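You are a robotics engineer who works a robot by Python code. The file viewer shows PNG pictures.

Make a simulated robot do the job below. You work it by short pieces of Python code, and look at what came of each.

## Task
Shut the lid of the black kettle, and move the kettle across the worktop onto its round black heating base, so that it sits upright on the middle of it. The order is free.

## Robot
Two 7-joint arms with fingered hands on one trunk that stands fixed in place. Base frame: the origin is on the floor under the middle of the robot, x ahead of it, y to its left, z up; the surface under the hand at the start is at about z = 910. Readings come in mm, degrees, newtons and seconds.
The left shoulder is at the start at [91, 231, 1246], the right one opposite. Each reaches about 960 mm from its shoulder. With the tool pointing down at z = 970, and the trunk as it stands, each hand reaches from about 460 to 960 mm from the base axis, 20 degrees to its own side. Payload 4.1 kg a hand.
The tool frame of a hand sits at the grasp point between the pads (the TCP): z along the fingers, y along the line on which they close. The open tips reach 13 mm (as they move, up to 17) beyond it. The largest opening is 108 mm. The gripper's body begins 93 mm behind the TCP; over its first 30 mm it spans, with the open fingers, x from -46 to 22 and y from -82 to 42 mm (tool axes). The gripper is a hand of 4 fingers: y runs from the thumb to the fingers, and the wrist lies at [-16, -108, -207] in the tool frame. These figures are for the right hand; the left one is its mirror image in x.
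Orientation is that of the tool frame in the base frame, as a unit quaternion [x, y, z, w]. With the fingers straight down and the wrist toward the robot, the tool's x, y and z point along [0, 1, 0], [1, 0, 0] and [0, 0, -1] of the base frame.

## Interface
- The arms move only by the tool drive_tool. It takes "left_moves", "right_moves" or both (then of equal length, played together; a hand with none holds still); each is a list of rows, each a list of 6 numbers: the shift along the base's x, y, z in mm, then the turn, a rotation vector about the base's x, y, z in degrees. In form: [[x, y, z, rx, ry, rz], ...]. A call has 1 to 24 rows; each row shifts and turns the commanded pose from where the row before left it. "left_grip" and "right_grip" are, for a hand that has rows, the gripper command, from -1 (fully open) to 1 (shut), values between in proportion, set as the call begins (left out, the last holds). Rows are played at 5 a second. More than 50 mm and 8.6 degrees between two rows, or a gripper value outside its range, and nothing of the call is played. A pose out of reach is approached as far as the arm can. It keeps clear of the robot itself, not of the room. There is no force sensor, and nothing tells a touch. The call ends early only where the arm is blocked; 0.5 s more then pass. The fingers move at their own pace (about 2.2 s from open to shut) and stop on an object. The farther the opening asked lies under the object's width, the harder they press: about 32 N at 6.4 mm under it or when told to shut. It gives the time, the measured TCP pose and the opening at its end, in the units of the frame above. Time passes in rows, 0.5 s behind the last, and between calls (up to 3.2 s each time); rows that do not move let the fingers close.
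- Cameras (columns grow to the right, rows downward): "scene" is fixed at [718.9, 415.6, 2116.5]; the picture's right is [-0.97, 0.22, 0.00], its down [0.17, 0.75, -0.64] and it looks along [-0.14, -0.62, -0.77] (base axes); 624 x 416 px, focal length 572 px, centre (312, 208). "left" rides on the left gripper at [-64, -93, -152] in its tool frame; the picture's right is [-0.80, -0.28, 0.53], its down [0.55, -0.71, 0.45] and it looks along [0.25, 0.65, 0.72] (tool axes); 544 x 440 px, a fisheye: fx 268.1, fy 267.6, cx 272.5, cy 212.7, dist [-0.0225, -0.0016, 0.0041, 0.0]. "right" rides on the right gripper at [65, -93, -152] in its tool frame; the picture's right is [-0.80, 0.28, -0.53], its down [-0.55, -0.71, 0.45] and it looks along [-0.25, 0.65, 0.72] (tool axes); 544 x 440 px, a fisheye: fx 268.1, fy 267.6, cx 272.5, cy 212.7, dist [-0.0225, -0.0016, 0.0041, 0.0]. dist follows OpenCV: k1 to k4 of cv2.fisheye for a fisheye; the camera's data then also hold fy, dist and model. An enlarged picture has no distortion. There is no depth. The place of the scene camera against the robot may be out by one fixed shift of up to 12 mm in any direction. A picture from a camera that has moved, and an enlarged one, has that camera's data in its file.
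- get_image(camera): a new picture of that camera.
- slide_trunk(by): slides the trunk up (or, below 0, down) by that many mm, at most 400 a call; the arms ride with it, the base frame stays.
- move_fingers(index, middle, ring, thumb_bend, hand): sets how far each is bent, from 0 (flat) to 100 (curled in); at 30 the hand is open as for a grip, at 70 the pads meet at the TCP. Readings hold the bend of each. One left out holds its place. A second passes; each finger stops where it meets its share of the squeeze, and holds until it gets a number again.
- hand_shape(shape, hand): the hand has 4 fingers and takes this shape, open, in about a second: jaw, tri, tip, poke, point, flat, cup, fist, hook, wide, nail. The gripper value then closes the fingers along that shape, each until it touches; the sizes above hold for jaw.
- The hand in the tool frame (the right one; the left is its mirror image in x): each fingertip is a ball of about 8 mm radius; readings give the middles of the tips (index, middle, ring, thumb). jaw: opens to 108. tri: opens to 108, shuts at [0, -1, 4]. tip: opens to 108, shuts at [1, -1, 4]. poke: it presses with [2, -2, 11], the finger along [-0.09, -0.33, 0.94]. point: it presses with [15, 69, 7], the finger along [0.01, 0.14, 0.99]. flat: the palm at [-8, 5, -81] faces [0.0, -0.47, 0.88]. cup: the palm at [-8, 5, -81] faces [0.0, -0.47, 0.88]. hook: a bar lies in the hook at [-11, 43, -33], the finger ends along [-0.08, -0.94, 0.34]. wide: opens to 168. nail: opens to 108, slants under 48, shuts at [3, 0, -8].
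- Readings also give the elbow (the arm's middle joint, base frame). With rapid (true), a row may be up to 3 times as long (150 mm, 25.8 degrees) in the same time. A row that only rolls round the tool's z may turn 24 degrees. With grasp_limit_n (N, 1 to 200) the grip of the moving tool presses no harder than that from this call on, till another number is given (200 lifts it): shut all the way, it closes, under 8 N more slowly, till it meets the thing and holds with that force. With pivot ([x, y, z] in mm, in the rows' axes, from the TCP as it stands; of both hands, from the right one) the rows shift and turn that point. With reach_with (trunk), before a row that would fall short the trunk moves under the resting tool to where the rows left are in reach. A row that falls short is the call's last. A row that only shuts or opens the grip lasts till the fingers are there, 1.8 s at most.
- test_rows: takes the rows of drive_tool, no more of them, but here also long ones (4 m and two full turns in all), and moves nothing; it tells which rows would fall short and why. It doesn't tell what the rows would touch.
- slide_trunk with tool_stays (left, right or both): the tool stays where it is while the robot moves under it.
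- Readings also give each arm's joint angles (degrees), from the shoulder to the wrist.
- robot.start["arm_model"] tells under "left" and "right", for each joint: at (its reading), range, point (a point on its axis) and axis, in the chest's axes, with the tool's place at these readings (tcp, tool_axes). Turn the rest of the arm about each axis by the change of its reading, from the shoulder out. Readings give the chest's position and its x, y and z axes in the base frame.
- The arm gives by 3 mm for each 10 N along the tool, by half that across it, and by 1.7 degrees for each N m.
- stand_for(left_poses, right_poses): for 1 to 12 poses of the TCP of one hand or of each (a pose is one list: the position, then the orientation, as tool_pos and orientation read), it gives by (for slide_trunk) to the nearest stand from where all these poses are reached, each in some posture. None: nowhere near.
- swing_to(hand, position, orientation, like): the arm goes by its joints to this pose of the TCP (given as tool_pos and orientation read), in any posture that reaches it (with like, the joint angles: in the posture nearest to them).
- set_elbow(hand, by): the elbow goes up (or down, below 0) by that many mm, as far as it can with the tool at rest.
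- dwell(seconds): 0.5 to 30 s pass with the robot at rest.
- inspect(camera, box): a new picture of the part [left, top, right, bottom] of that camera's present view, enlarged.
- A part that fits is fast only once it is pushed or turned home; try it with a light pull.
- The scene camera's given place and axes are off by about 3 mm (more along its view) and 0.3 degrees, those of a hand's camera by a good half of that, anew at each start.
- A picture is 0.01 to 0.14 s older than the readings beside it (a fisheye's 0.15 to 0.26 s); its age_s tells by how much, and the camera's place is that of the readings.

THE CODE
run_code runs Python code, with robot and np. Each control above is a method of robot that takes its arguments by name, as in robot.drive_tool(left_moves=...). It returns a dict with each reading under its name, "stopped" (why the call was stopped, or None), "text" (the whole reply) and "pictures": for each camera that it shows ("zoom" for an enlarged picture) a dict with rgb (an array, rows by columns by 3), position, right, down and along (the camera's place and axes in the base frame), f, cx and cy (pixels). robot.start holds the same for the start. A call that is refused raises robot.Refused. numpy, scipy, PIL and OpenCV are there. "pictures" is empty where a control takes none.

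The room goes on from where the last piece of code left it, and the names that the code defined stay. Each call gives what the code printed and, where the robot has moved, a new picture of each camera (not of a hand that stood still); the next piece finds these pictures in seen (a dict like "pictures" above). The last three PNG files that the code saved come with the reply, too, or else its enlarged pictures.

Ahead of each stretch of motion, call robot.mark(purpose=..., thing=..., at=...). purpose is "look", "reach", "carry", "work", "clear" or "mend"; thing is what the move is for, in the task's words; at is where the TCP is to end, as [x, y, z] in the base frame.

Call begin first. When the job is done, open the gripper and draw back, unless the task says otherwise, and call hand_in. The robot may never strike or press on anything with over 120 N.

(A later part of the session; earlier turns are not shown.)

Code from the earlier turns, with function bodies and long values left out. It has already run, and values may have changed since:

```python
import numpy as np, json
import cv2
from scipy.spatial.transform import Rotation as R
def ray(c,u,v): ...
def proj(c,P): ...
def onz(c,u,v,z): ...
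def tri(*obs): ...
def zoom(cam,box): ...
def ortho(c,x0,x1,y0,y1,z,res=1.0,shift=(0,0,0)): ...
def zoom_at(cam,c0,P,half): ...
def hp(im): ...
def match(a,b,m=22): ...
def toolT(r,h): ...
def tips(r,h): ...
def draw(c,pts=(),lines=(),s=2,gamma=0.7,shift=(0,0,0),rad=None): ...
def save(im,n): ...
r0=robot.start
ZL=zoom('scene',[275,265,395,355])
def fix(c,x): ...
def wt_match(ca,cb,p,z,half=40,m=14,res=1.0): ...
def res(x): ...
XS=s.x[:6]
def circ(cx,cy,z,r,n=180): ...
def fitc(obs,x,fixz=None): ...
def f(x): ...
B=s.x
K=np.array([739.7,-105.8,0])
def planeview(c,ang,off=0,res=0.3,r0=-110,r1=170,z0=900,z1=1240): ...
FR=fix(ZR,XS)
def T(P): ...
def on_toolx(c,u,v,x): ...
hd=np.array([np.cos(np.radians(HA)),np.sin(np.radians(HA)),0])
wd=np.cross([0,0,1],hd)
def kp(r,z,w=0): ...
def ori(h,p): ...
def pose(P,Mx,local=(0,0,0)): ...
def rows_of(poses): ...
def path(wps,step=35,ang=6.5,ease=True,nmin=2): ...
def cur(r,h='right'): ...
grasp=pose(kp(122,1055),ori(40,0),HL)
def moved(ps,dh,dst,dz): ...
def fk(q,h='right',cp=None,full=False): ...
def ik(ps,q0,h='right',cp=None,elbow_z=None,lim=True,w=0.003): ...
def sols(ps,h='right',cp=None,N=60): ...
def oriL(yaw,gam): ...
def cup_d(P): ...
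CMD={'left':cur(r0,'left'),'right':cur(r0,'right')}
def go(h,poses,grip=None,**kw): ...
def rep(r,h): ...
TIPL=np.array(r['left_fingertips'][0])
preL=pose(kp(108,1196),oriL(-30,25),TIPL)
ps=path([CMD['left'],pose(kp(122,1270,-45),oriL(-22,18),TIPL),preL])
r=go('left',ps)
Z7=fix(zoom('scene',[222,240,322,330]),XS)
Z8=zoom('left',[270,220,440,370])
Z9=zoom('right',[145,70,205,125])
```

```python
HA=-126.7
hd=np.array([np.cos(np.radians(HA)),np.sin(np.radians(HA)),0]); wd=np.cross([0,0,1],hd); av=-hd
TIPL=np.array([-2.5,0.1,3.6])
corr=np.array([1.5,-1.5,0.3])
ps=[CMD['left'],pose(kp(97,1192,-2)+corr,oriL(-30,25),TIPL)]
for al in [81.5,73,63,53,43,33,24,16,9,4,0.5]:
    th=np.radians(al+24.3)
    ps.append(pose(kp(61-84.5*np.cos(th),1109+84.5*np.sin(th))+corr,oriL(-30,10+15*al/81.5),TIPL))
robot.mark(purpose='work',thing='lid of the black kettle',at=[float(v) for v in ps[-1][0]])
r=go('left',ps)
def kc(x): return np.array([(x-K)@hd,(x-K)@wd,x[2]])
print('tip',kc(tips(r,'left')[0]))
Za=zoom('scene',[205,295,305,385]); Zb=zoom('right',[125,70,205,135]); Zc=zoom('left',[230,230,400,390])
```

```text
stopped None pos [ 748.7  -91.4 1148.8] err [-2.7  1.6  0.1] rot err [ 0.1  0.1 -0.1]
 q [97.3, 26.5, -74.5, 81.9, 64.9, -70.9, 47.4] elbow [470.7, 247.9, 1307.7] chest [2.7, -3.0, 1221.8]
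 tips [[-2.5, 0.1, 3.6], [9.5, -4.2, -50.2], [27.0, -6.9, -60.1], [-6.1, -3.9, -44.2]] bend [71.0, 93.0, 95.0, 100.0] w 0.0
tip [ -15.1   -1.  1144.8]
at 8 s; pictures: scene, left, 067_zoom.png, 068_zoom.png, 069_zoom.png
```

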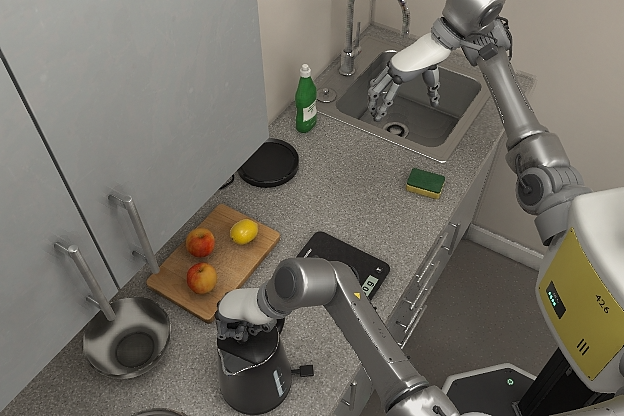

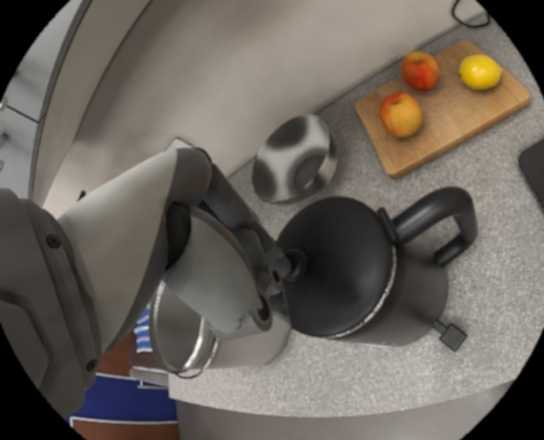

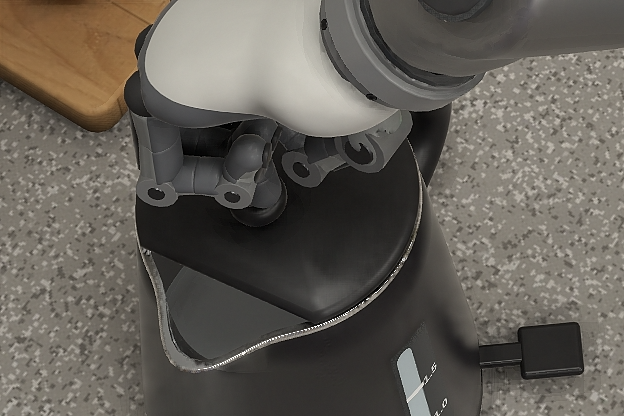

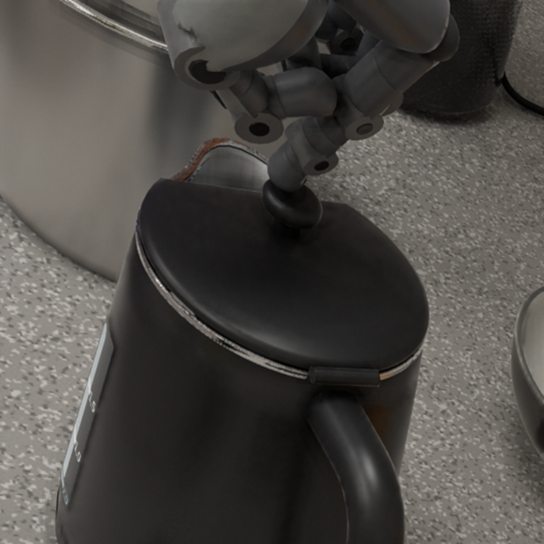

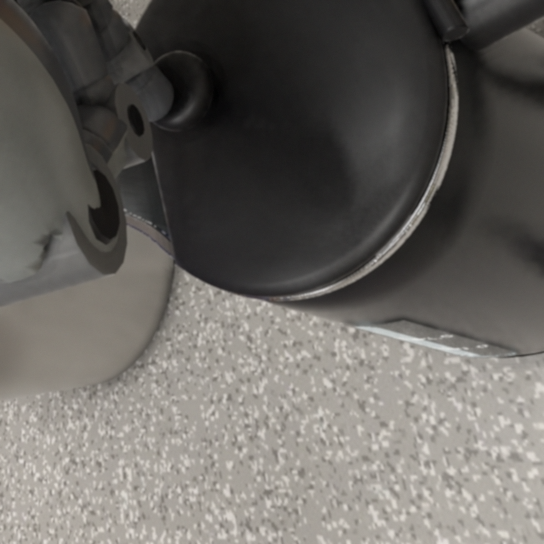

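```python
p_,M_=CMD['left']
ps=[(p_,M_),(p_+[0,0,-2.5],M_),(p_+[0,0,-5],M_)]
robot.mark(purpose='work',thing='lid of the black kettle',at=[float(v) for v in ps[-1][0]])
r=go('left',ps)
print('tip',kc(tips(r,'left')[0]))
Za2=zoom('scene',[205,295,305,385]); Zb2=zoom('right',[125,70,205,135]); Zc2=zoom('left',[230,230,400,390])
```

```text
stopped None pos [ 748.5  -91.7 1148.7] err [-2.9  1.3  5. ] rot err [-0.1 -0.3  0.1]
 q [97.1, 26.4, -74.5, 81.9, 64.5, -70.8, 47.6] elbow [470.4, 245.8, 1309.0] chest [3.1, -1.7, 1220.9]
 tips [[-2.1, 0.4, 2.5], [9.5, -4.2, -50.2], [27.0, -6.9, -60.1], [-6.1, -3.9, -44.2]] bend [71.0, 93.0, 95.0, 100.0] w 0.0
tip [ -15.    -0.7 1145.9]
at 8 s; pictures: scene, 072_zoom.png, 073_zoom.png, 074_zoom.png
```

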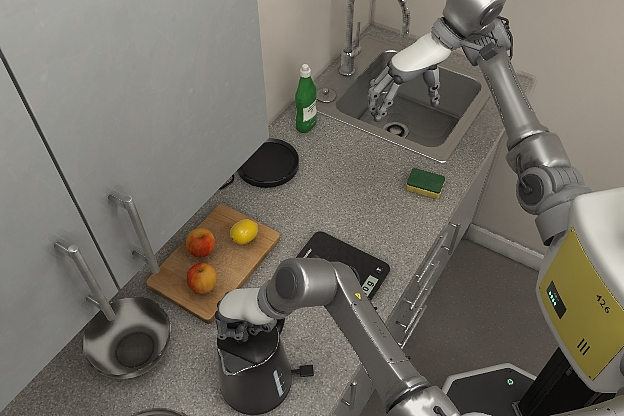

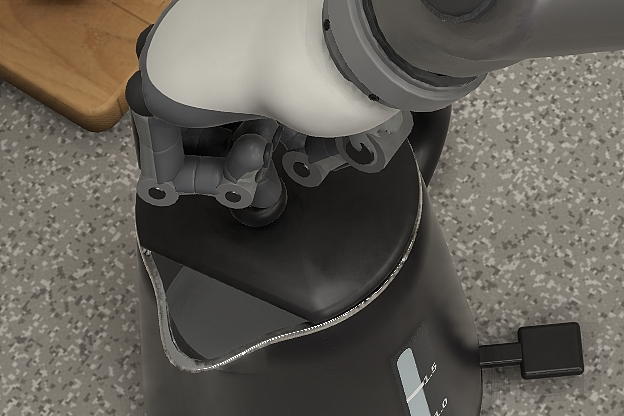

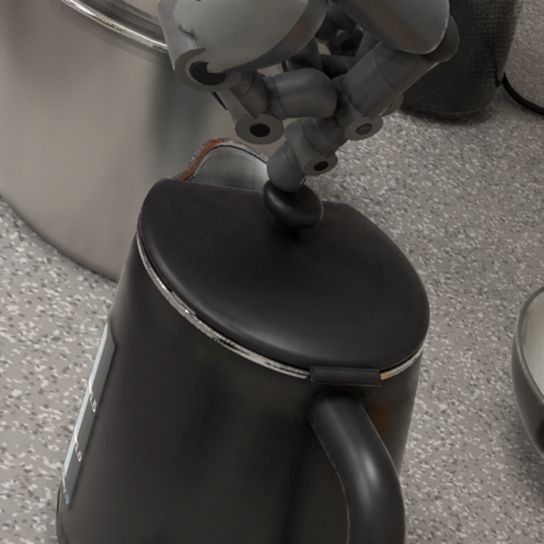

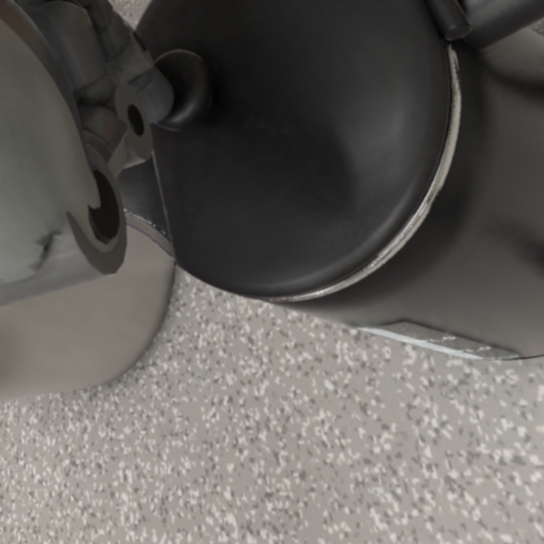

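```python
Fa=fix(Za2,XS)
for nm,o in [('near corner',[(Fa,313,322),(Zb2,160,180),(Zc2,175,262)]),('far corner',[(Fa,141,249),(Zb2,345,204)]),('hinge near',[(Zb2,313,374),(Zc2,456,34)])]:
    P,e=tri(*o); print(nm,kc(P),e)
Zd=fix(zoom('scene',[215,325,285,382]),XS)
save(draw(Zd,[],[circ(K[0],K[1],1106,59)],gamma=0.5),'a.png')
save(draw(Zb2,[],[],gamma=0.5),'b.png')
save(draw(Zc2,[],[],gamma=0.5),'c.png')
```

```text
near corner [ -44.   -36.9 1111. ] [0.3, 0.9, 0.7]
far corner [ -44.5   42.1 1111.1] [0.0, 0.0]
hinge near [  59.9  -12.8 1110.8] [0.0, 0.0]
at 8 s; pictures: a.png, b.png, c.png
```

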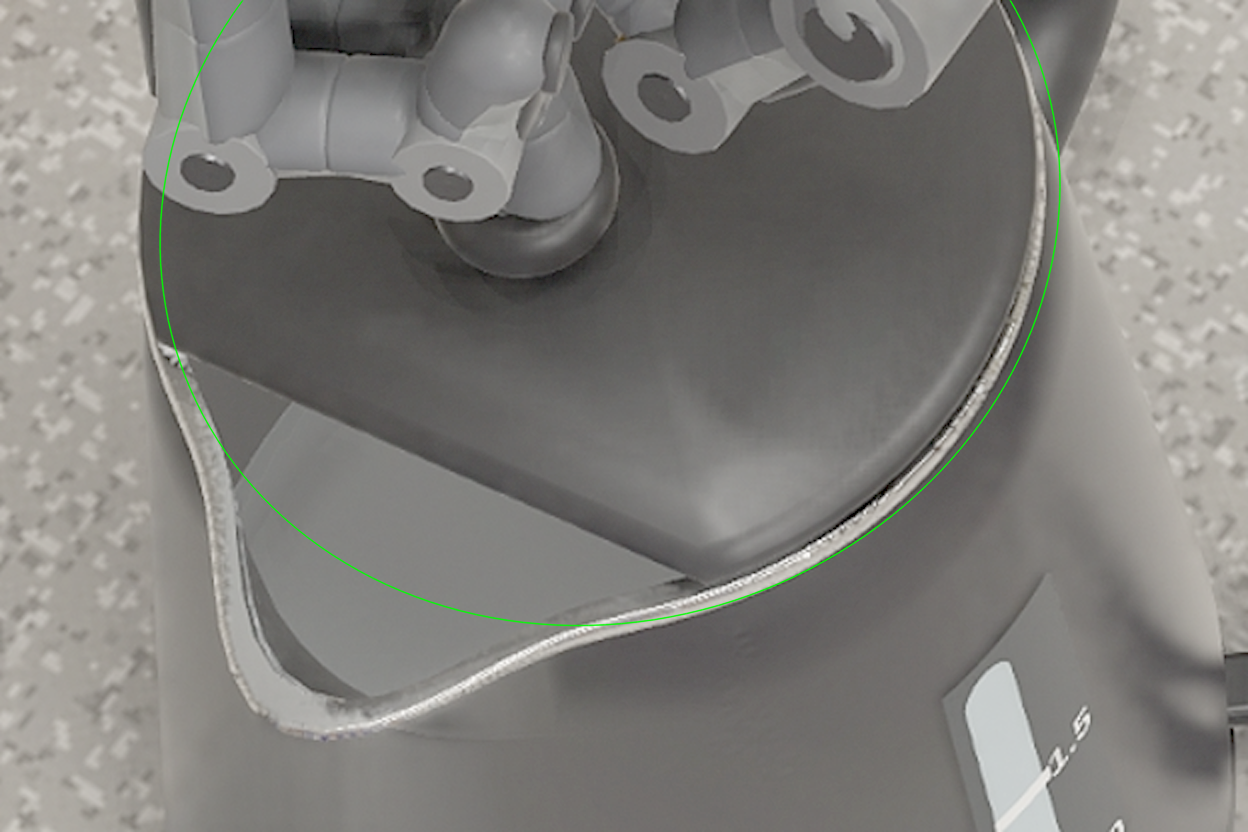

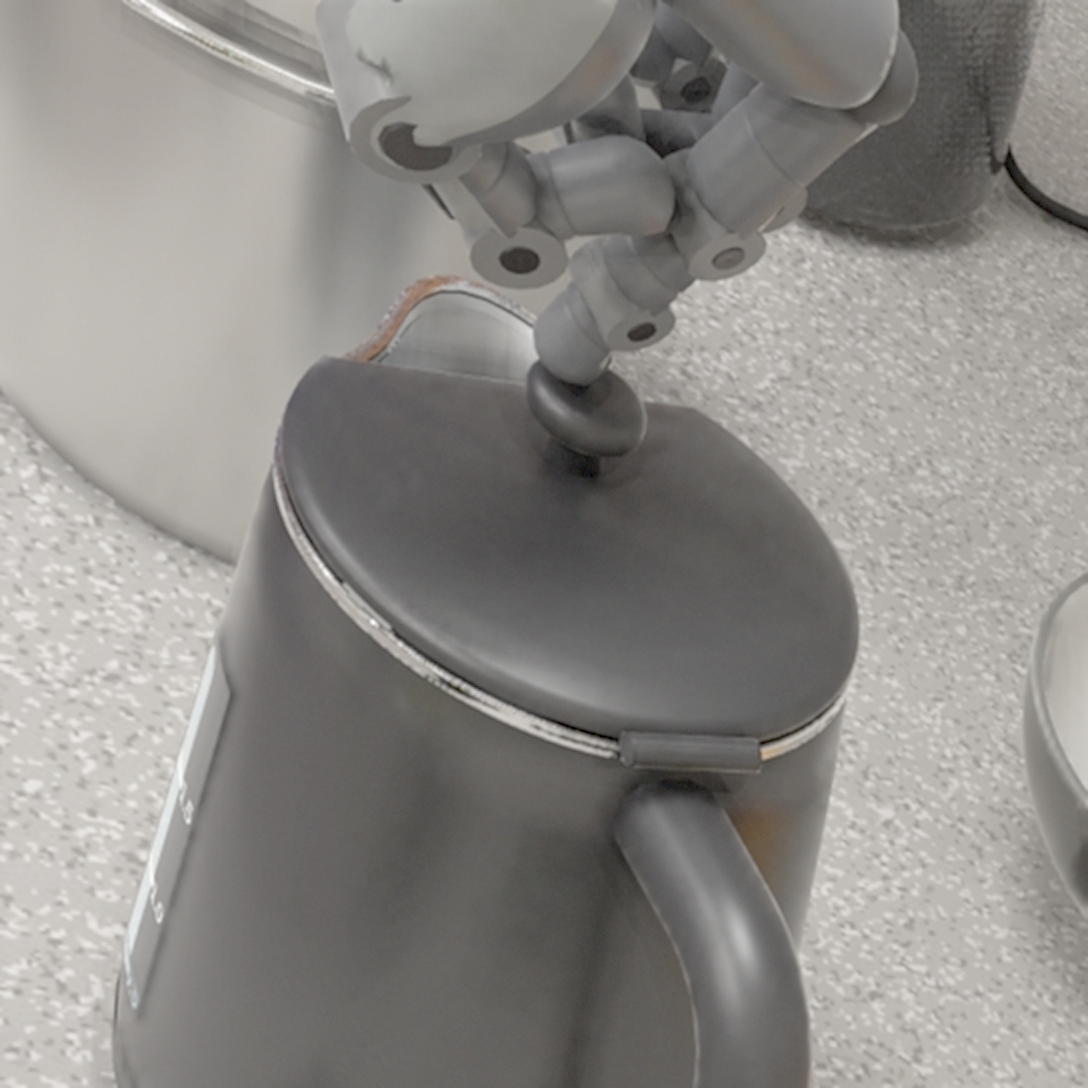

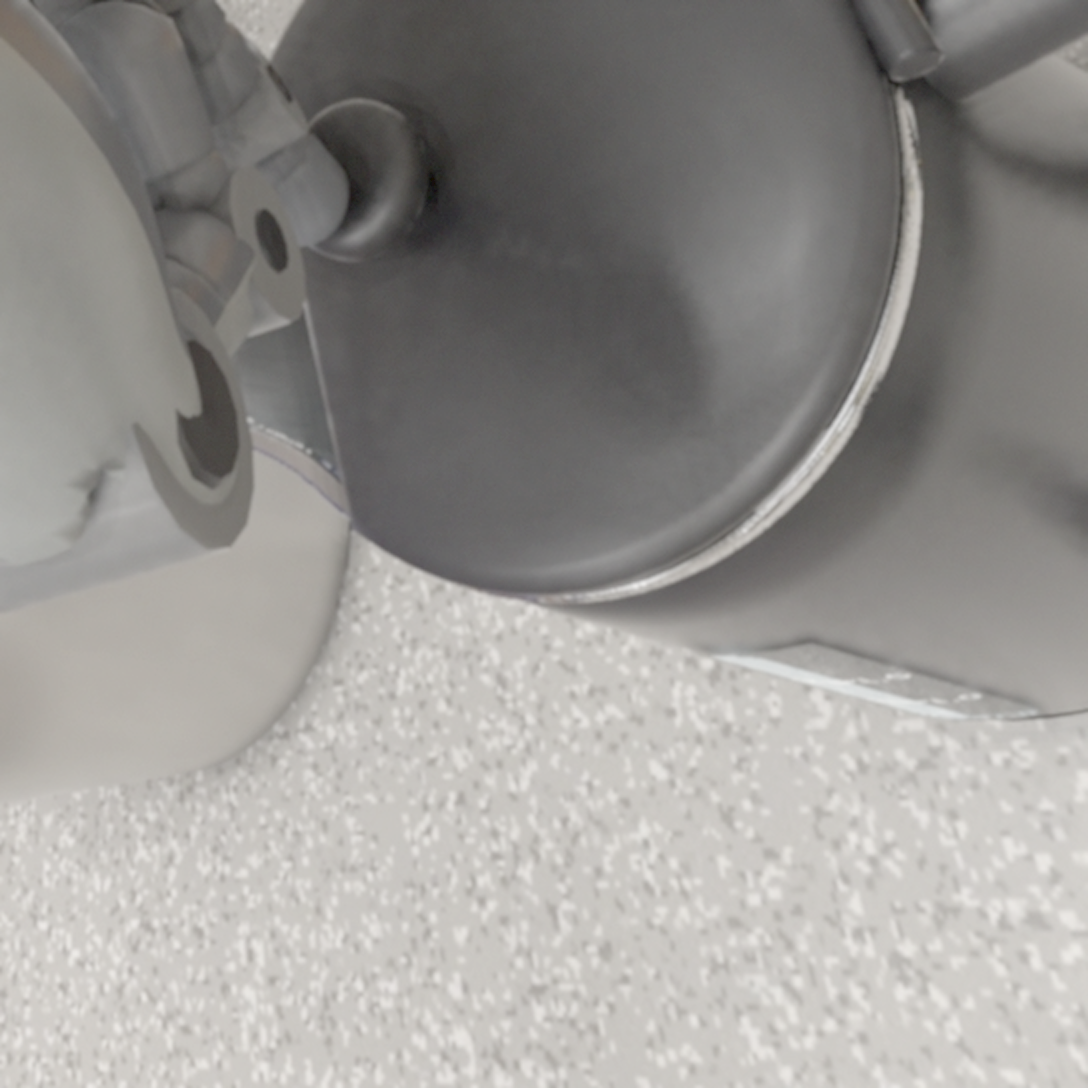

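```python
K=np.array([741.5,-107.2,0])
end=(np.array([575.,55,1240]),oriL(-8,0))
ps=path([CMD['left'],(CMD['left'][0]+[-6,6,40],oriL(-28,9)),end])
robot.mark(purpose='clear',thing='lid of the black kettle',at=[float(v) for v in end[0]])
r=go('left',ps); rL=r
```

```text
stopped None pos [ 573.9   55.7 1239.4] err [-1.1  0.7 -0.6] rot err [-0.1 -0.1  0.1]
 q [99.3, 55.4, -63.0, 124.9, 78.2, -90.7, 83.9] elbow [400.1, 416.8, 1368.7] chest [3.3, -2.2, 1218.6]
 tips [[-2.6, -0.7, 2.7], [9.5, -4.2, -50.2], [27.0, -6.9, -60.1], [-6.1, -3.9, -44.2]] bend [71.0, 93.0, 95.0, 100.0] w 0.0
at 11 s; pictures: scene, left
```

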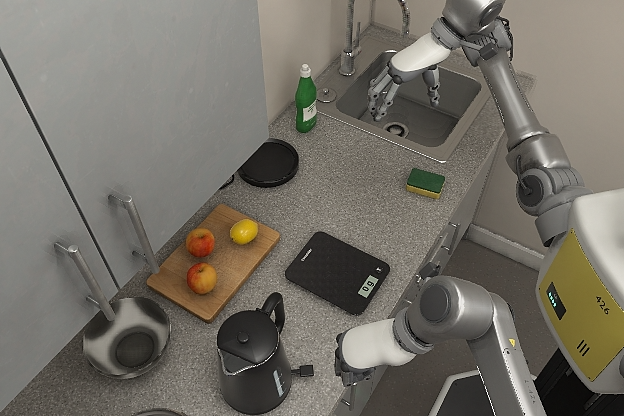

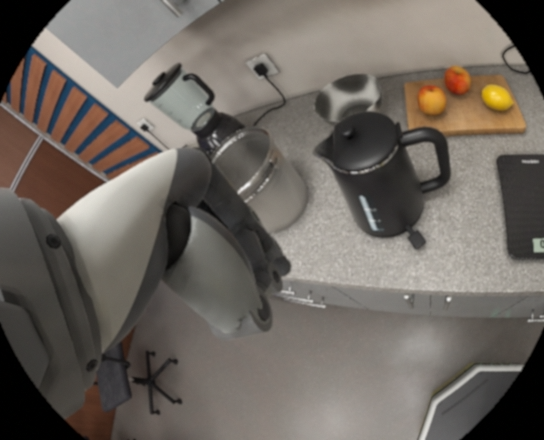

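```python
robot.mark(purpose='reach',thing='handle of the black kettle',at=[float(v) for v in grasp[0]])
r=robot.hand_shape(shape='hook',hand='right'); rH=r
print(r['right_fingertips'],r['right_bend'],r['right_grip_width'],r['right_tool_pos'])
ZR2=fix(zoom('scene',[350,30,470,130]),XS); ZH2=zoom('right',[220,120,480,380])
Ze=zoom('left',[375,105,470,205]); Zf=fix(zoom('scene',[240,282,310,352]),XS); Zg=zoom('right',[140,100,200,185])
save(draw(ZR2,tips(r,'right'),rad=8),'a.png'); save(draw(ZH2,tips(r,'right'),rad=8),'b.png')
save(planeview(Ze,HA,r0=30,z1=1140,res=0.25),'c.png')
```

```text
[[9.8, 52.4, -11.5], [-11.3, 42.0, -10.0], [-31.0, 35.6, -15.0], [13.5, 46.8, -24.9]] [41.0, 50.0, 54.0, 76.0] 40.1 [360.5, -390.3, 1367.7]
at 13 s; pictures: scene, right, a.png, b.png, c.png
```

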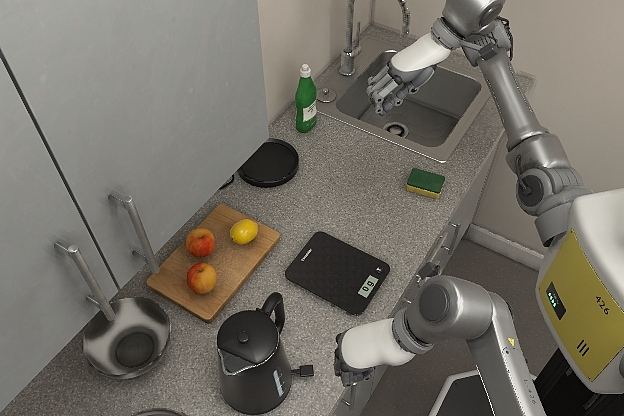

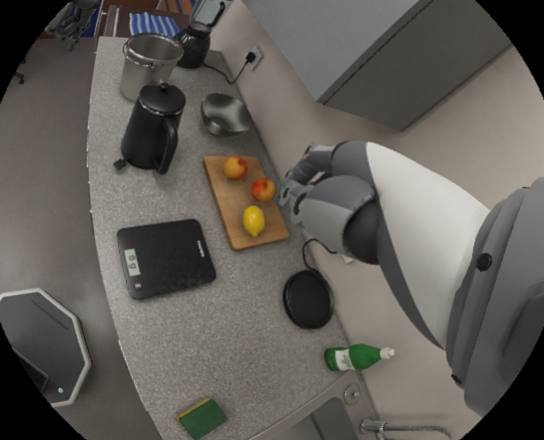

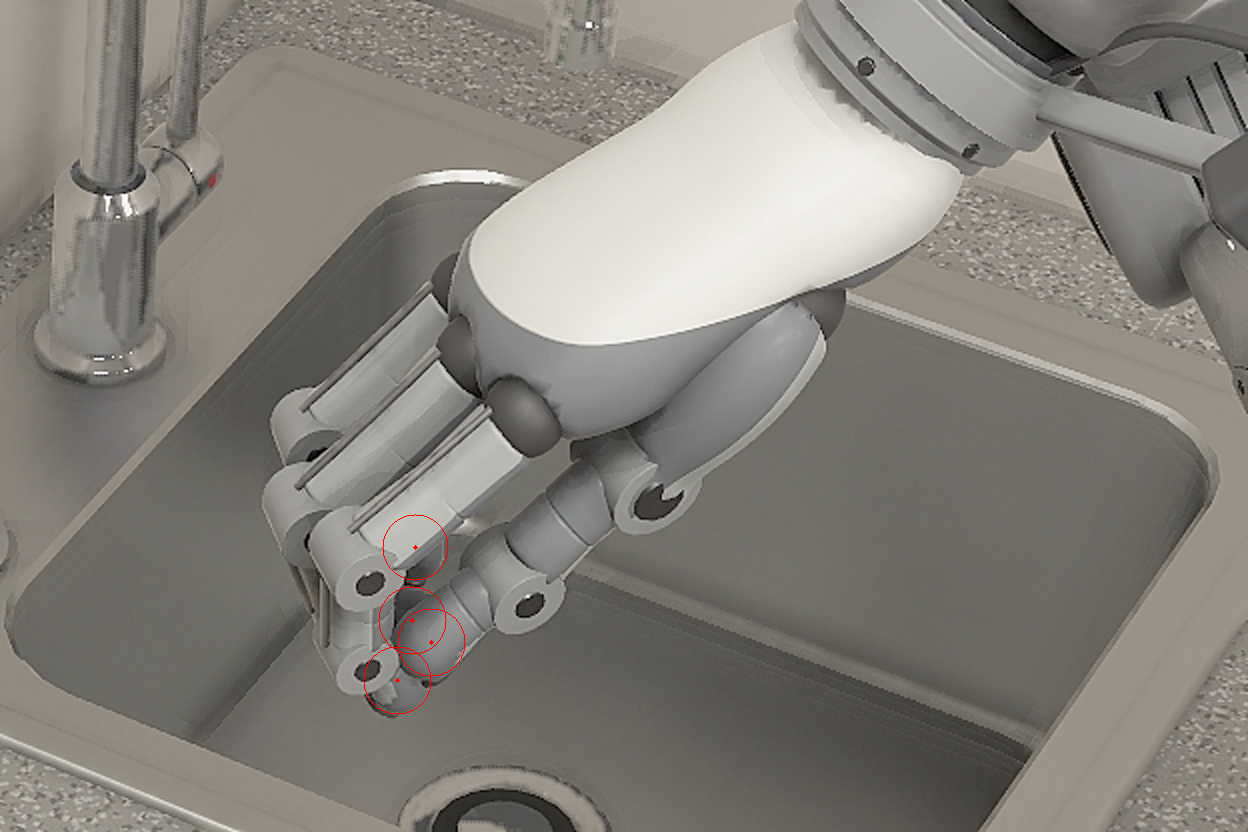

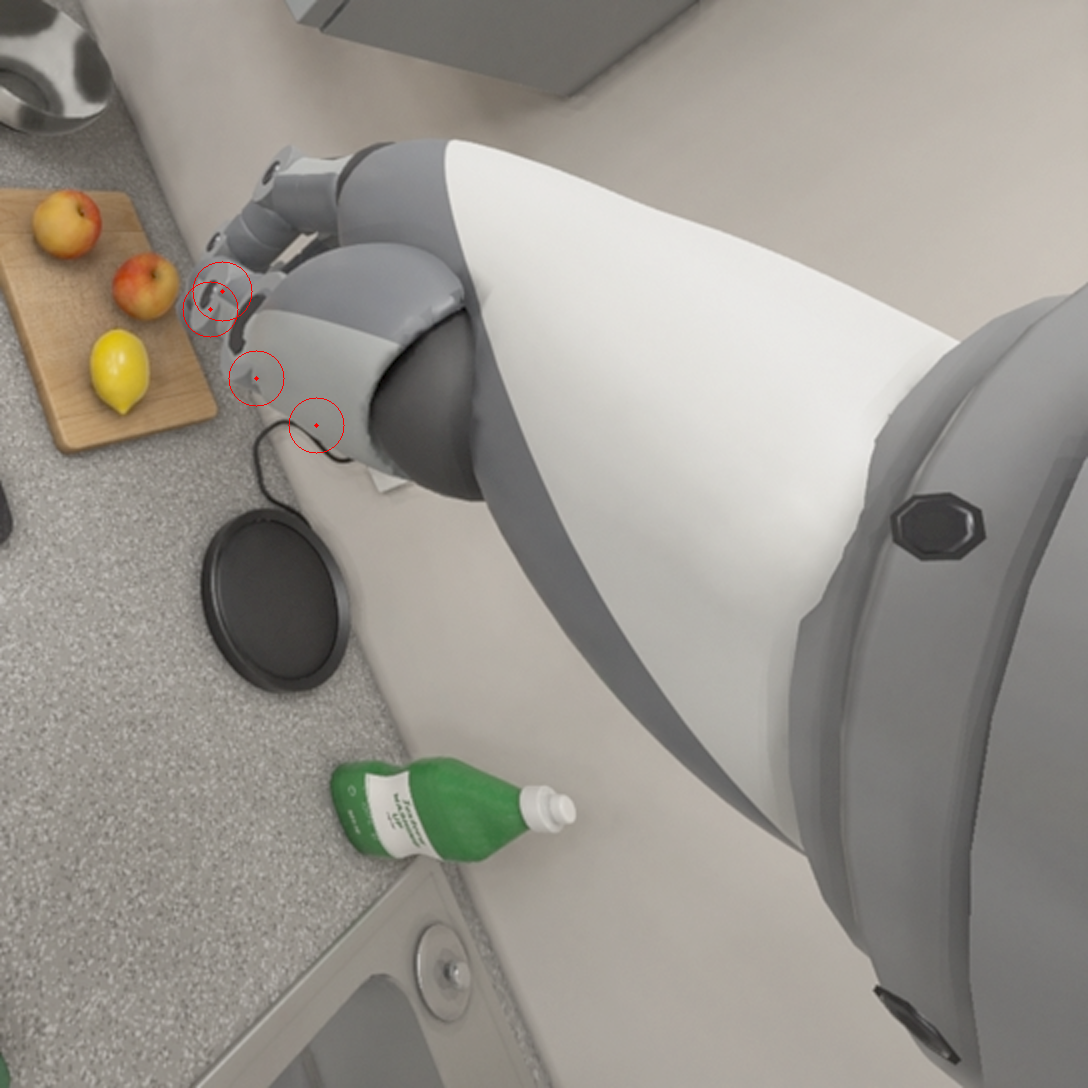

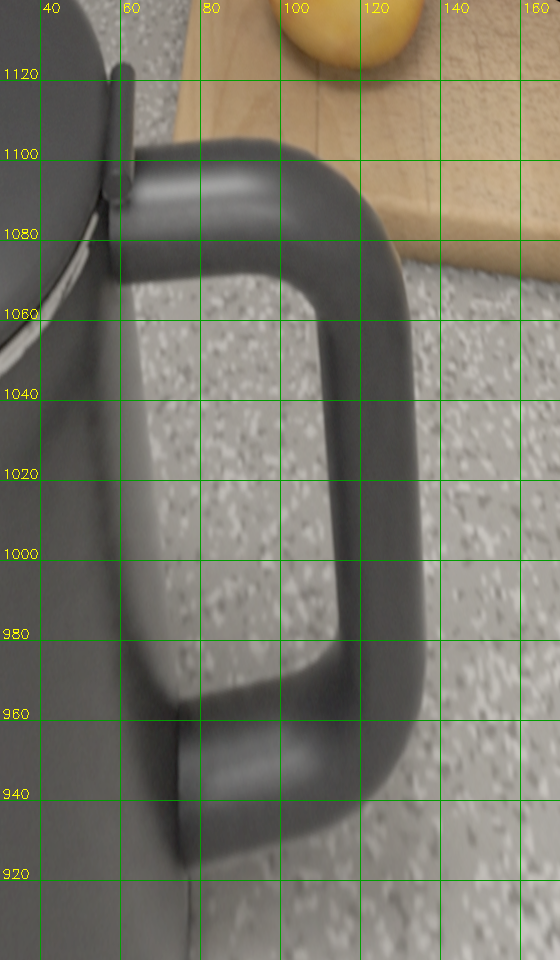

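```python
g=robot.get_image(camera='right'); print(g['text'], g.keys())
ZR3=fix(zoom('scene',[360,50,450,120]),XS); ZH3=zoom('right',[260,130,400,280])
M,p=toolT(rH,'right')
for nm,a,b in [('iPIP',(370,582),(270,172)),('iDIP',(367,670),(214,243)),('thM',(657,503),(247,320)),('thI',(529,604),(208,293))]:
    P,e=tri((ZR2,a[0]/2,a[1]/2),(ZH2,b[0]/2,b[1]/2)); print(nm,T(P),e)
save(draw(ZR3),'a.png'); save(draw(ZH3),'b.png')
ZB=zoom('right',[272,260,348,338]); save(draw(ZB,[],[circ(B[0],B[1],B[3],B[2]),circ(B[0],B[1],B[5],B[4])],gamma=0.5),'c.png')
```

```text
taken dict_keys(['stopped', 'text', 'taken', 'pictures'])
iPIP [ 21.8  65.8 -51.2] [1.4, 1.4]
iDIP [ 19.4  63.4 -23.7] [1.0, 1.0]
thM [ 22.8   0.8 -63.8] [0.2, 0.2]
thI [ 22.3  27.6 -39.2] [0.5, 0.5]
at 13 s; pictures: a.png, b.png, c.png
```

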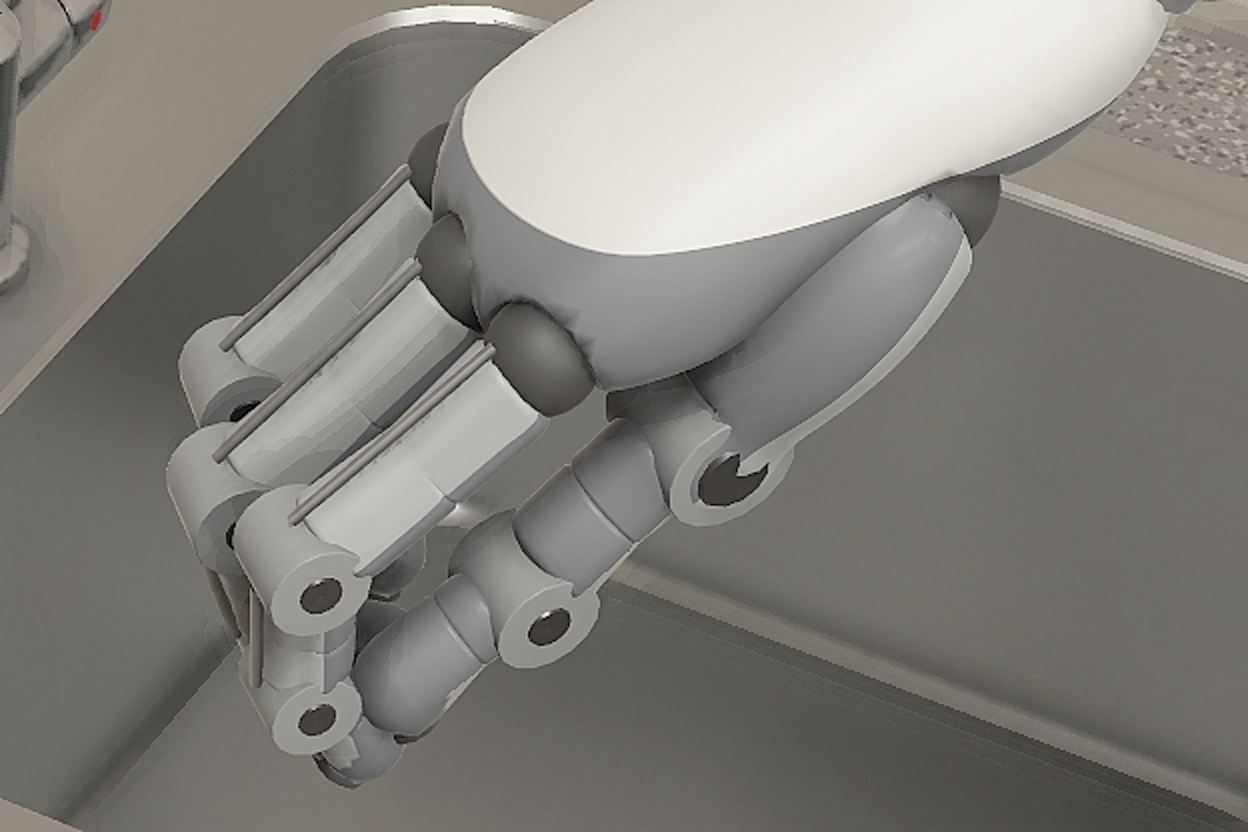

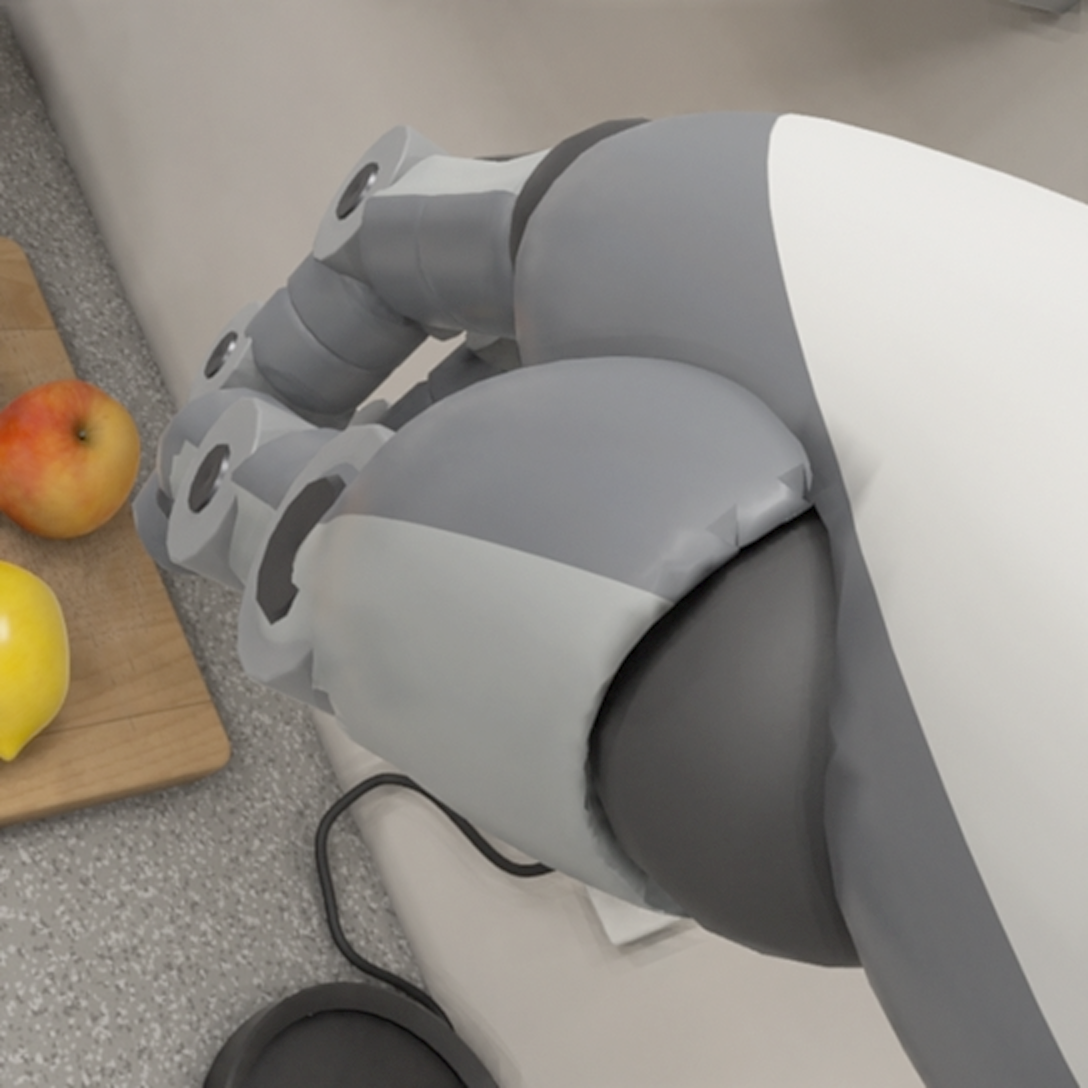

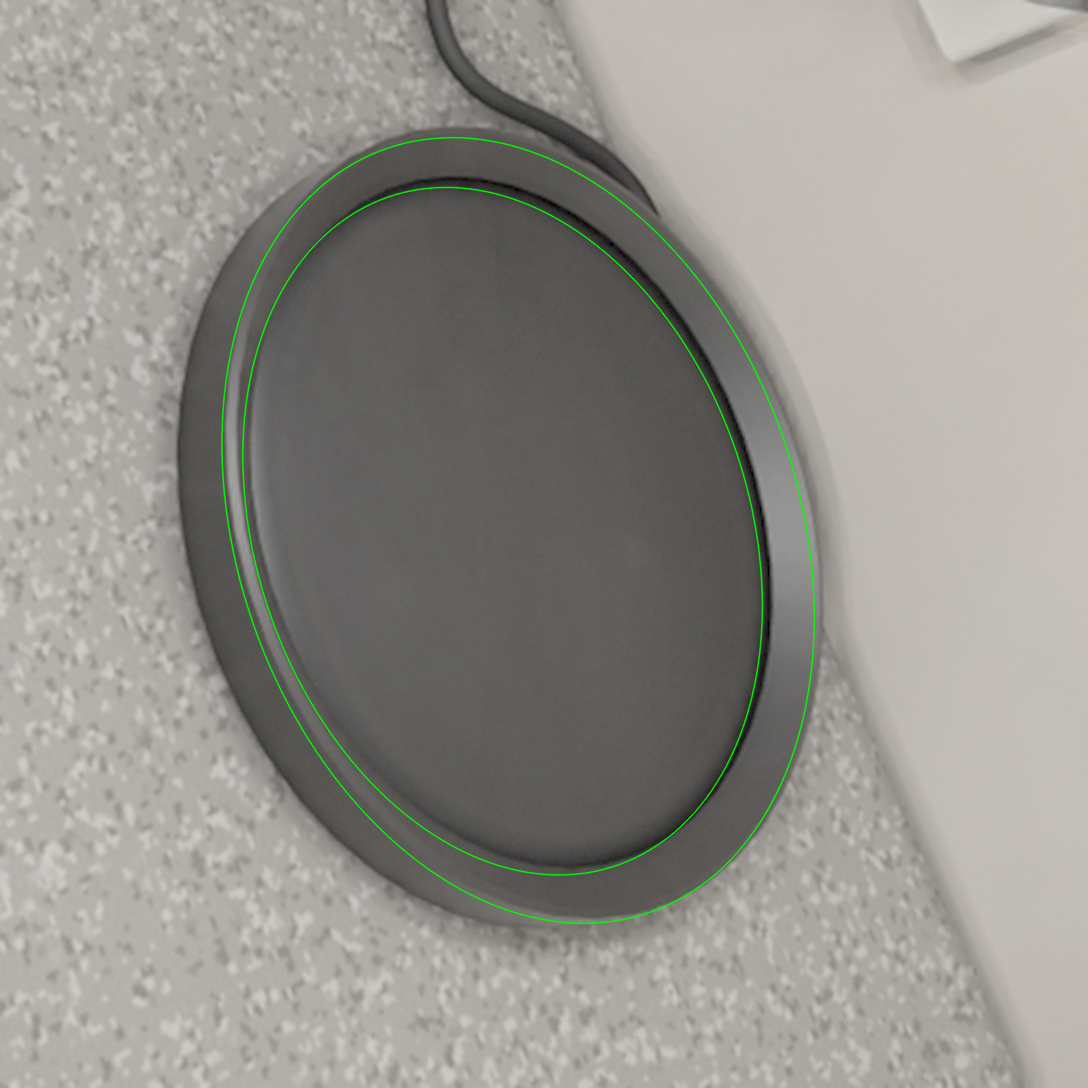

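```python
def toolray(c,u,v,ps):
    o,d=ray(c,u,v); return (o-ps[0])@ps[1], d@ps[1]
def onx(c,u,v,ps,x):
    o,d=toolray(c,u,v,ps); return (o+d*(x-o[0])/d[0]).round(1)
P7=(np.array([666.1,-186.5,1199.9]),oriL(-30,25)); Pa=(np.array([748.5,-91.7,1148.7]),oriL(-30,10))
for nm,a,b,x in [('ring PIP',(514,181),(157,194),38),('ring DIP',(664,191),(233,196),36),('thumb IP',(778,194),(300,170),3),('thumb MCP',(912,130),(362,150),3)]:
    print(nm,onx(Z7,a[0]/2,a[1]/2,P7,x),onx(Fa,b[0],b[1],Pa,x))
print('index PIP',onx(Z7,316,46,P7,-1), onx(Zb2,365,129,Pa,-17),'DIP',onx(Zb2,320,166,Pa,-13))
print('thumb IP',onx(Zb2,259,130,Pa,-17),'MCP',onx(Zb2,207,73,Pa,-20))
PR=cur(r0)
print('jaw mPIP',onx(FR,166,275,PR,0),'mDIP',onx(FR,158,328,PR,-1))
print('jaw ring (left hand) PIP',onx(fix(ZL,XS),293/2,602/2,cur(r0,'left'),38),'DIP',onx(fix(ZL,XS),260/2,685/2,cur(r0,'left'),36),'MCP',onx(fix(ZL,XS),460/2,405/2,cur(r0,'left'),30))
print('hook mPIP',onx(ZR3,250/2,535/2,cur(rH),-1),'ring',onx(ZR3,247/2,418/2,cur(rH),-21))
# palm edge, seen in the hook picture
for uv in [(598,390),(690,372),(750,335)]: print('palm edge',onx(ZR3,uv[0]/2,uv[1]/2,cur(rH),15),onx(ZR3,uv[0]/2,uv[1]/2,cur(rH),10))
save(planeview(Zf,HA,r0=30,z1=1140,res=0.25),'c.png')
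save(draw(Zf,[],[[kp(*x) for x in [(60,1087),(92,1089),(110,1083),(120,1062),(125,980),(120,960),(105,952),(75,945)]]],gamma=0.5),'a.png')
save(draw(Zg,[],[[kp(*x) for x in [(60,1087),(92,1089),(110,1083),(120,1062),(125,980),(120,960),(105,952),(75,945)]]],gamma=0.5),'b.png')
```

```text
ring PIP [ 38.   25.1 -37.3] [ 38.   26.  -33.6]
ring DIP [ 36.   -4.6 -43.8] [ 36.   -4.5 -44. ]
thumb IP [  3.  -20.3 -29.1] [  3.  -18.6 -24.6]
thumb MCP [  3.  -44.8 -52.7] [  3.  -44.  -48.9]
index PIP [ -1.  14. -40.] [-17.   12.4 -42.3] DIP [-13.    2.9 -16.1]
thumb IP [-17.  -29.7 -38.1] MCP [-20.  -56.2 -66.3]
jaw mPIP [  0.   68.6 -44.8] mDIP [ -1.   69.4 -12.9]
jaw ring (left hand) PIP [ 38.   58.8 -46.3] DIP [ 36.   64.3 -17.2] MCP [ 30.   31.  -81.5]
hook mPIP [ -1.   70.7 -47.2] ring [-21.   65.8 -54.2]
palm edge [ 15.   22.1 -79.5] [ 10.   19.9 -75.3]
palm edge [ 15.    7.2 -80.3] [ 10.    4.9 -76.1]
palm edge [ 15.   -1.8 -85.8] [ 10.   -4.1 -81.6]
at 13 s; pictures: c.png, a.png, b.png
```

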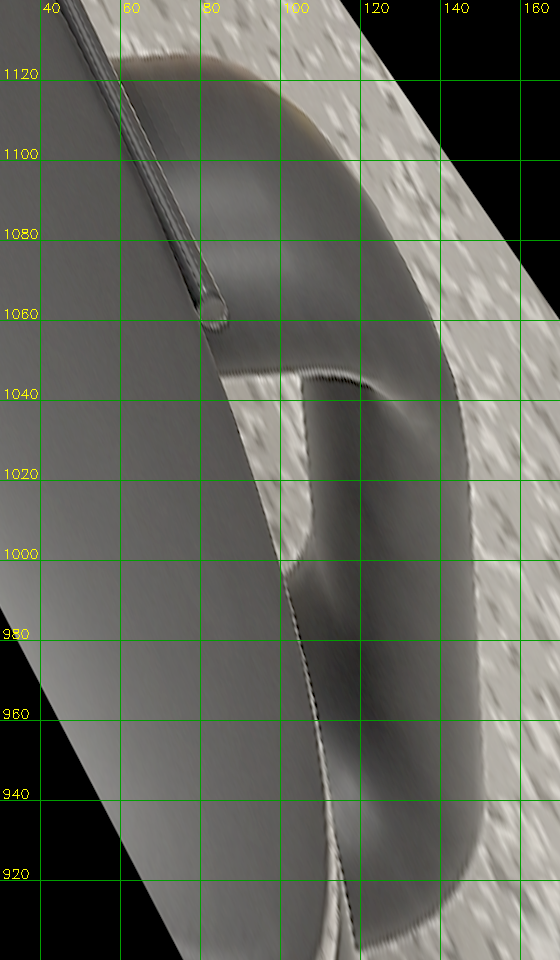

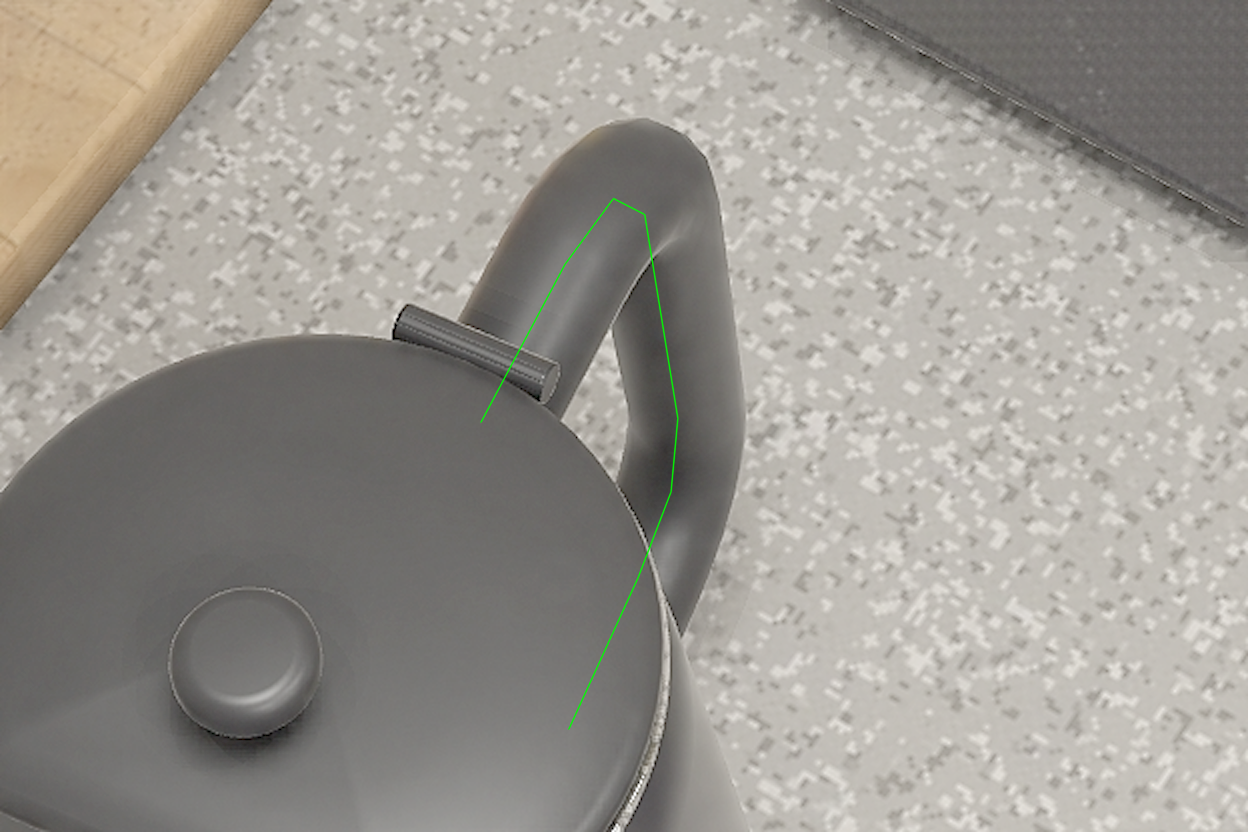

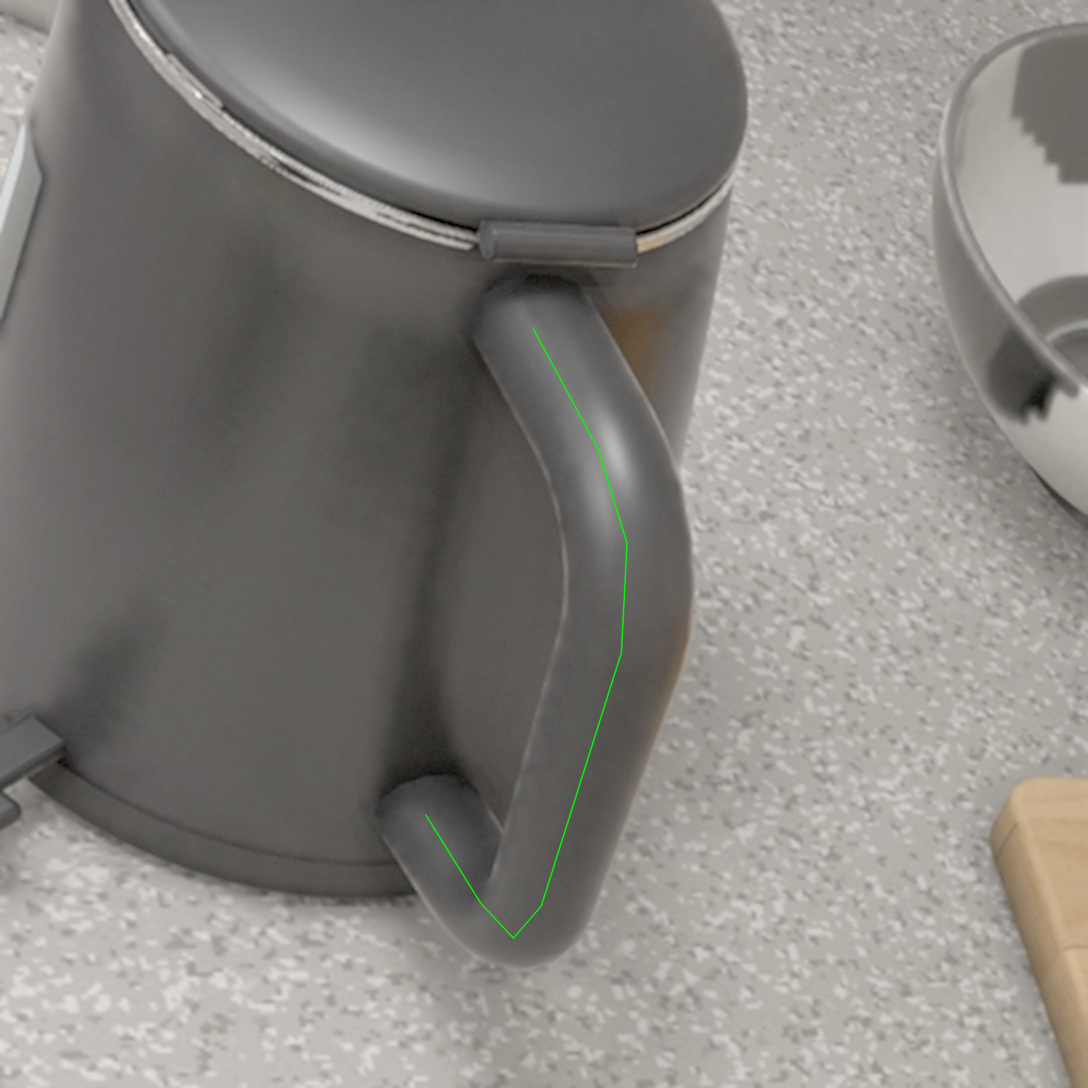

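```python
r=robot.move_fingers(index=79,middle=79,ring=79,thumb_bend=0,hand='right'); rF=r
print(r['right_fingertips'],r['right_bend'],r['right_grip_width'],r['right_tool_pos'],r['stopped'])
```

```text
[[5.9, -6.1, -10.5], [-10.7, -8.2, -15.3], [-28.3, -11.6, -18.8], [-10.0, -83.2, -8.5]] [77.0, 79.0, 79.0, 0.0] 64.5 [359.4, -388.8, 1369.0] None
at 15 s; pictures: scene, right
```

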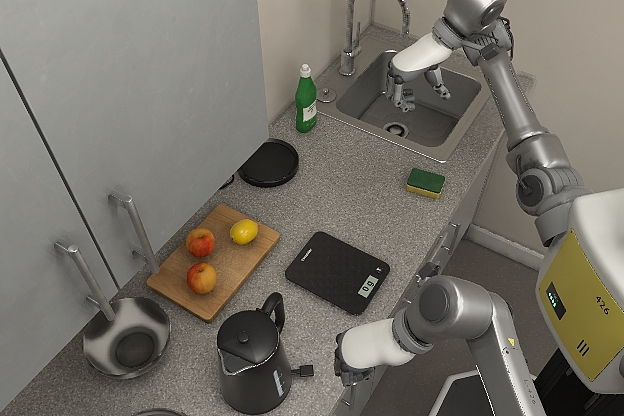

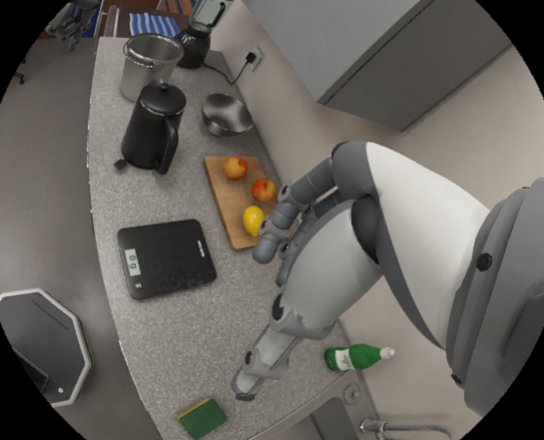

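```python
ZR4=fix(zoom('scene',[370,50,460,120]),XS); ZH4=zoom('right',[200,130,420,410])
PF=cur(rF)
def toolgrid(c,ps,x,res=0.16,y0=-110,y1=70,z0=-125,z1=15):
    ys=np.arange(y1,y0,-res); zs=np.arange(z0,z1,res); Zz,Yy=np.meshgrid(zs,ys,indexing='ij')
    P=np.stack([np.full(Yy.size,x),Yy.ravel(),Zz.ravel()],1)@ps[1].T+ps[0]
    uv=proj(c,P).astype(np.float32)
    im=cv2.remap(c['rgb'],(uv[:,0]-.5).reshape(Yy.shape),(uv[:,1]-.5).reshape(Yy.shape),cv2.INTER_CUBIC)
    im=(255*(im/255.)**0.8).astype(np.uint8)
    for y in range(-100,y1,20):
        u=int((y1-y)/res); cv2.line(im,(u,0),(u,im.shape[0]),(0,160,0),1); cv2.putText(im,str(y),(u+2,12),0,0.45,(255,255,0),1)
    for z in range(-120,z1,20):
        v=int((z-z0)/res); cv2.line(im,(0,v),(im.shape[1],v),(0,160,0),1); cv2.putText(im,str(z),(2,v-2),0,0.45,(255,255,0),1)
    return im
save(draw(ZR4,tips(rF,'right'),rad=8),'a.png'); save(draw(ZH4,tips(rF,'right'),rad=8),'b.png'); save(toolgrid(ZR4,PF,10),'c.png')
```

```text
at 15 s; pictures: a.png, b.png, c.png
```

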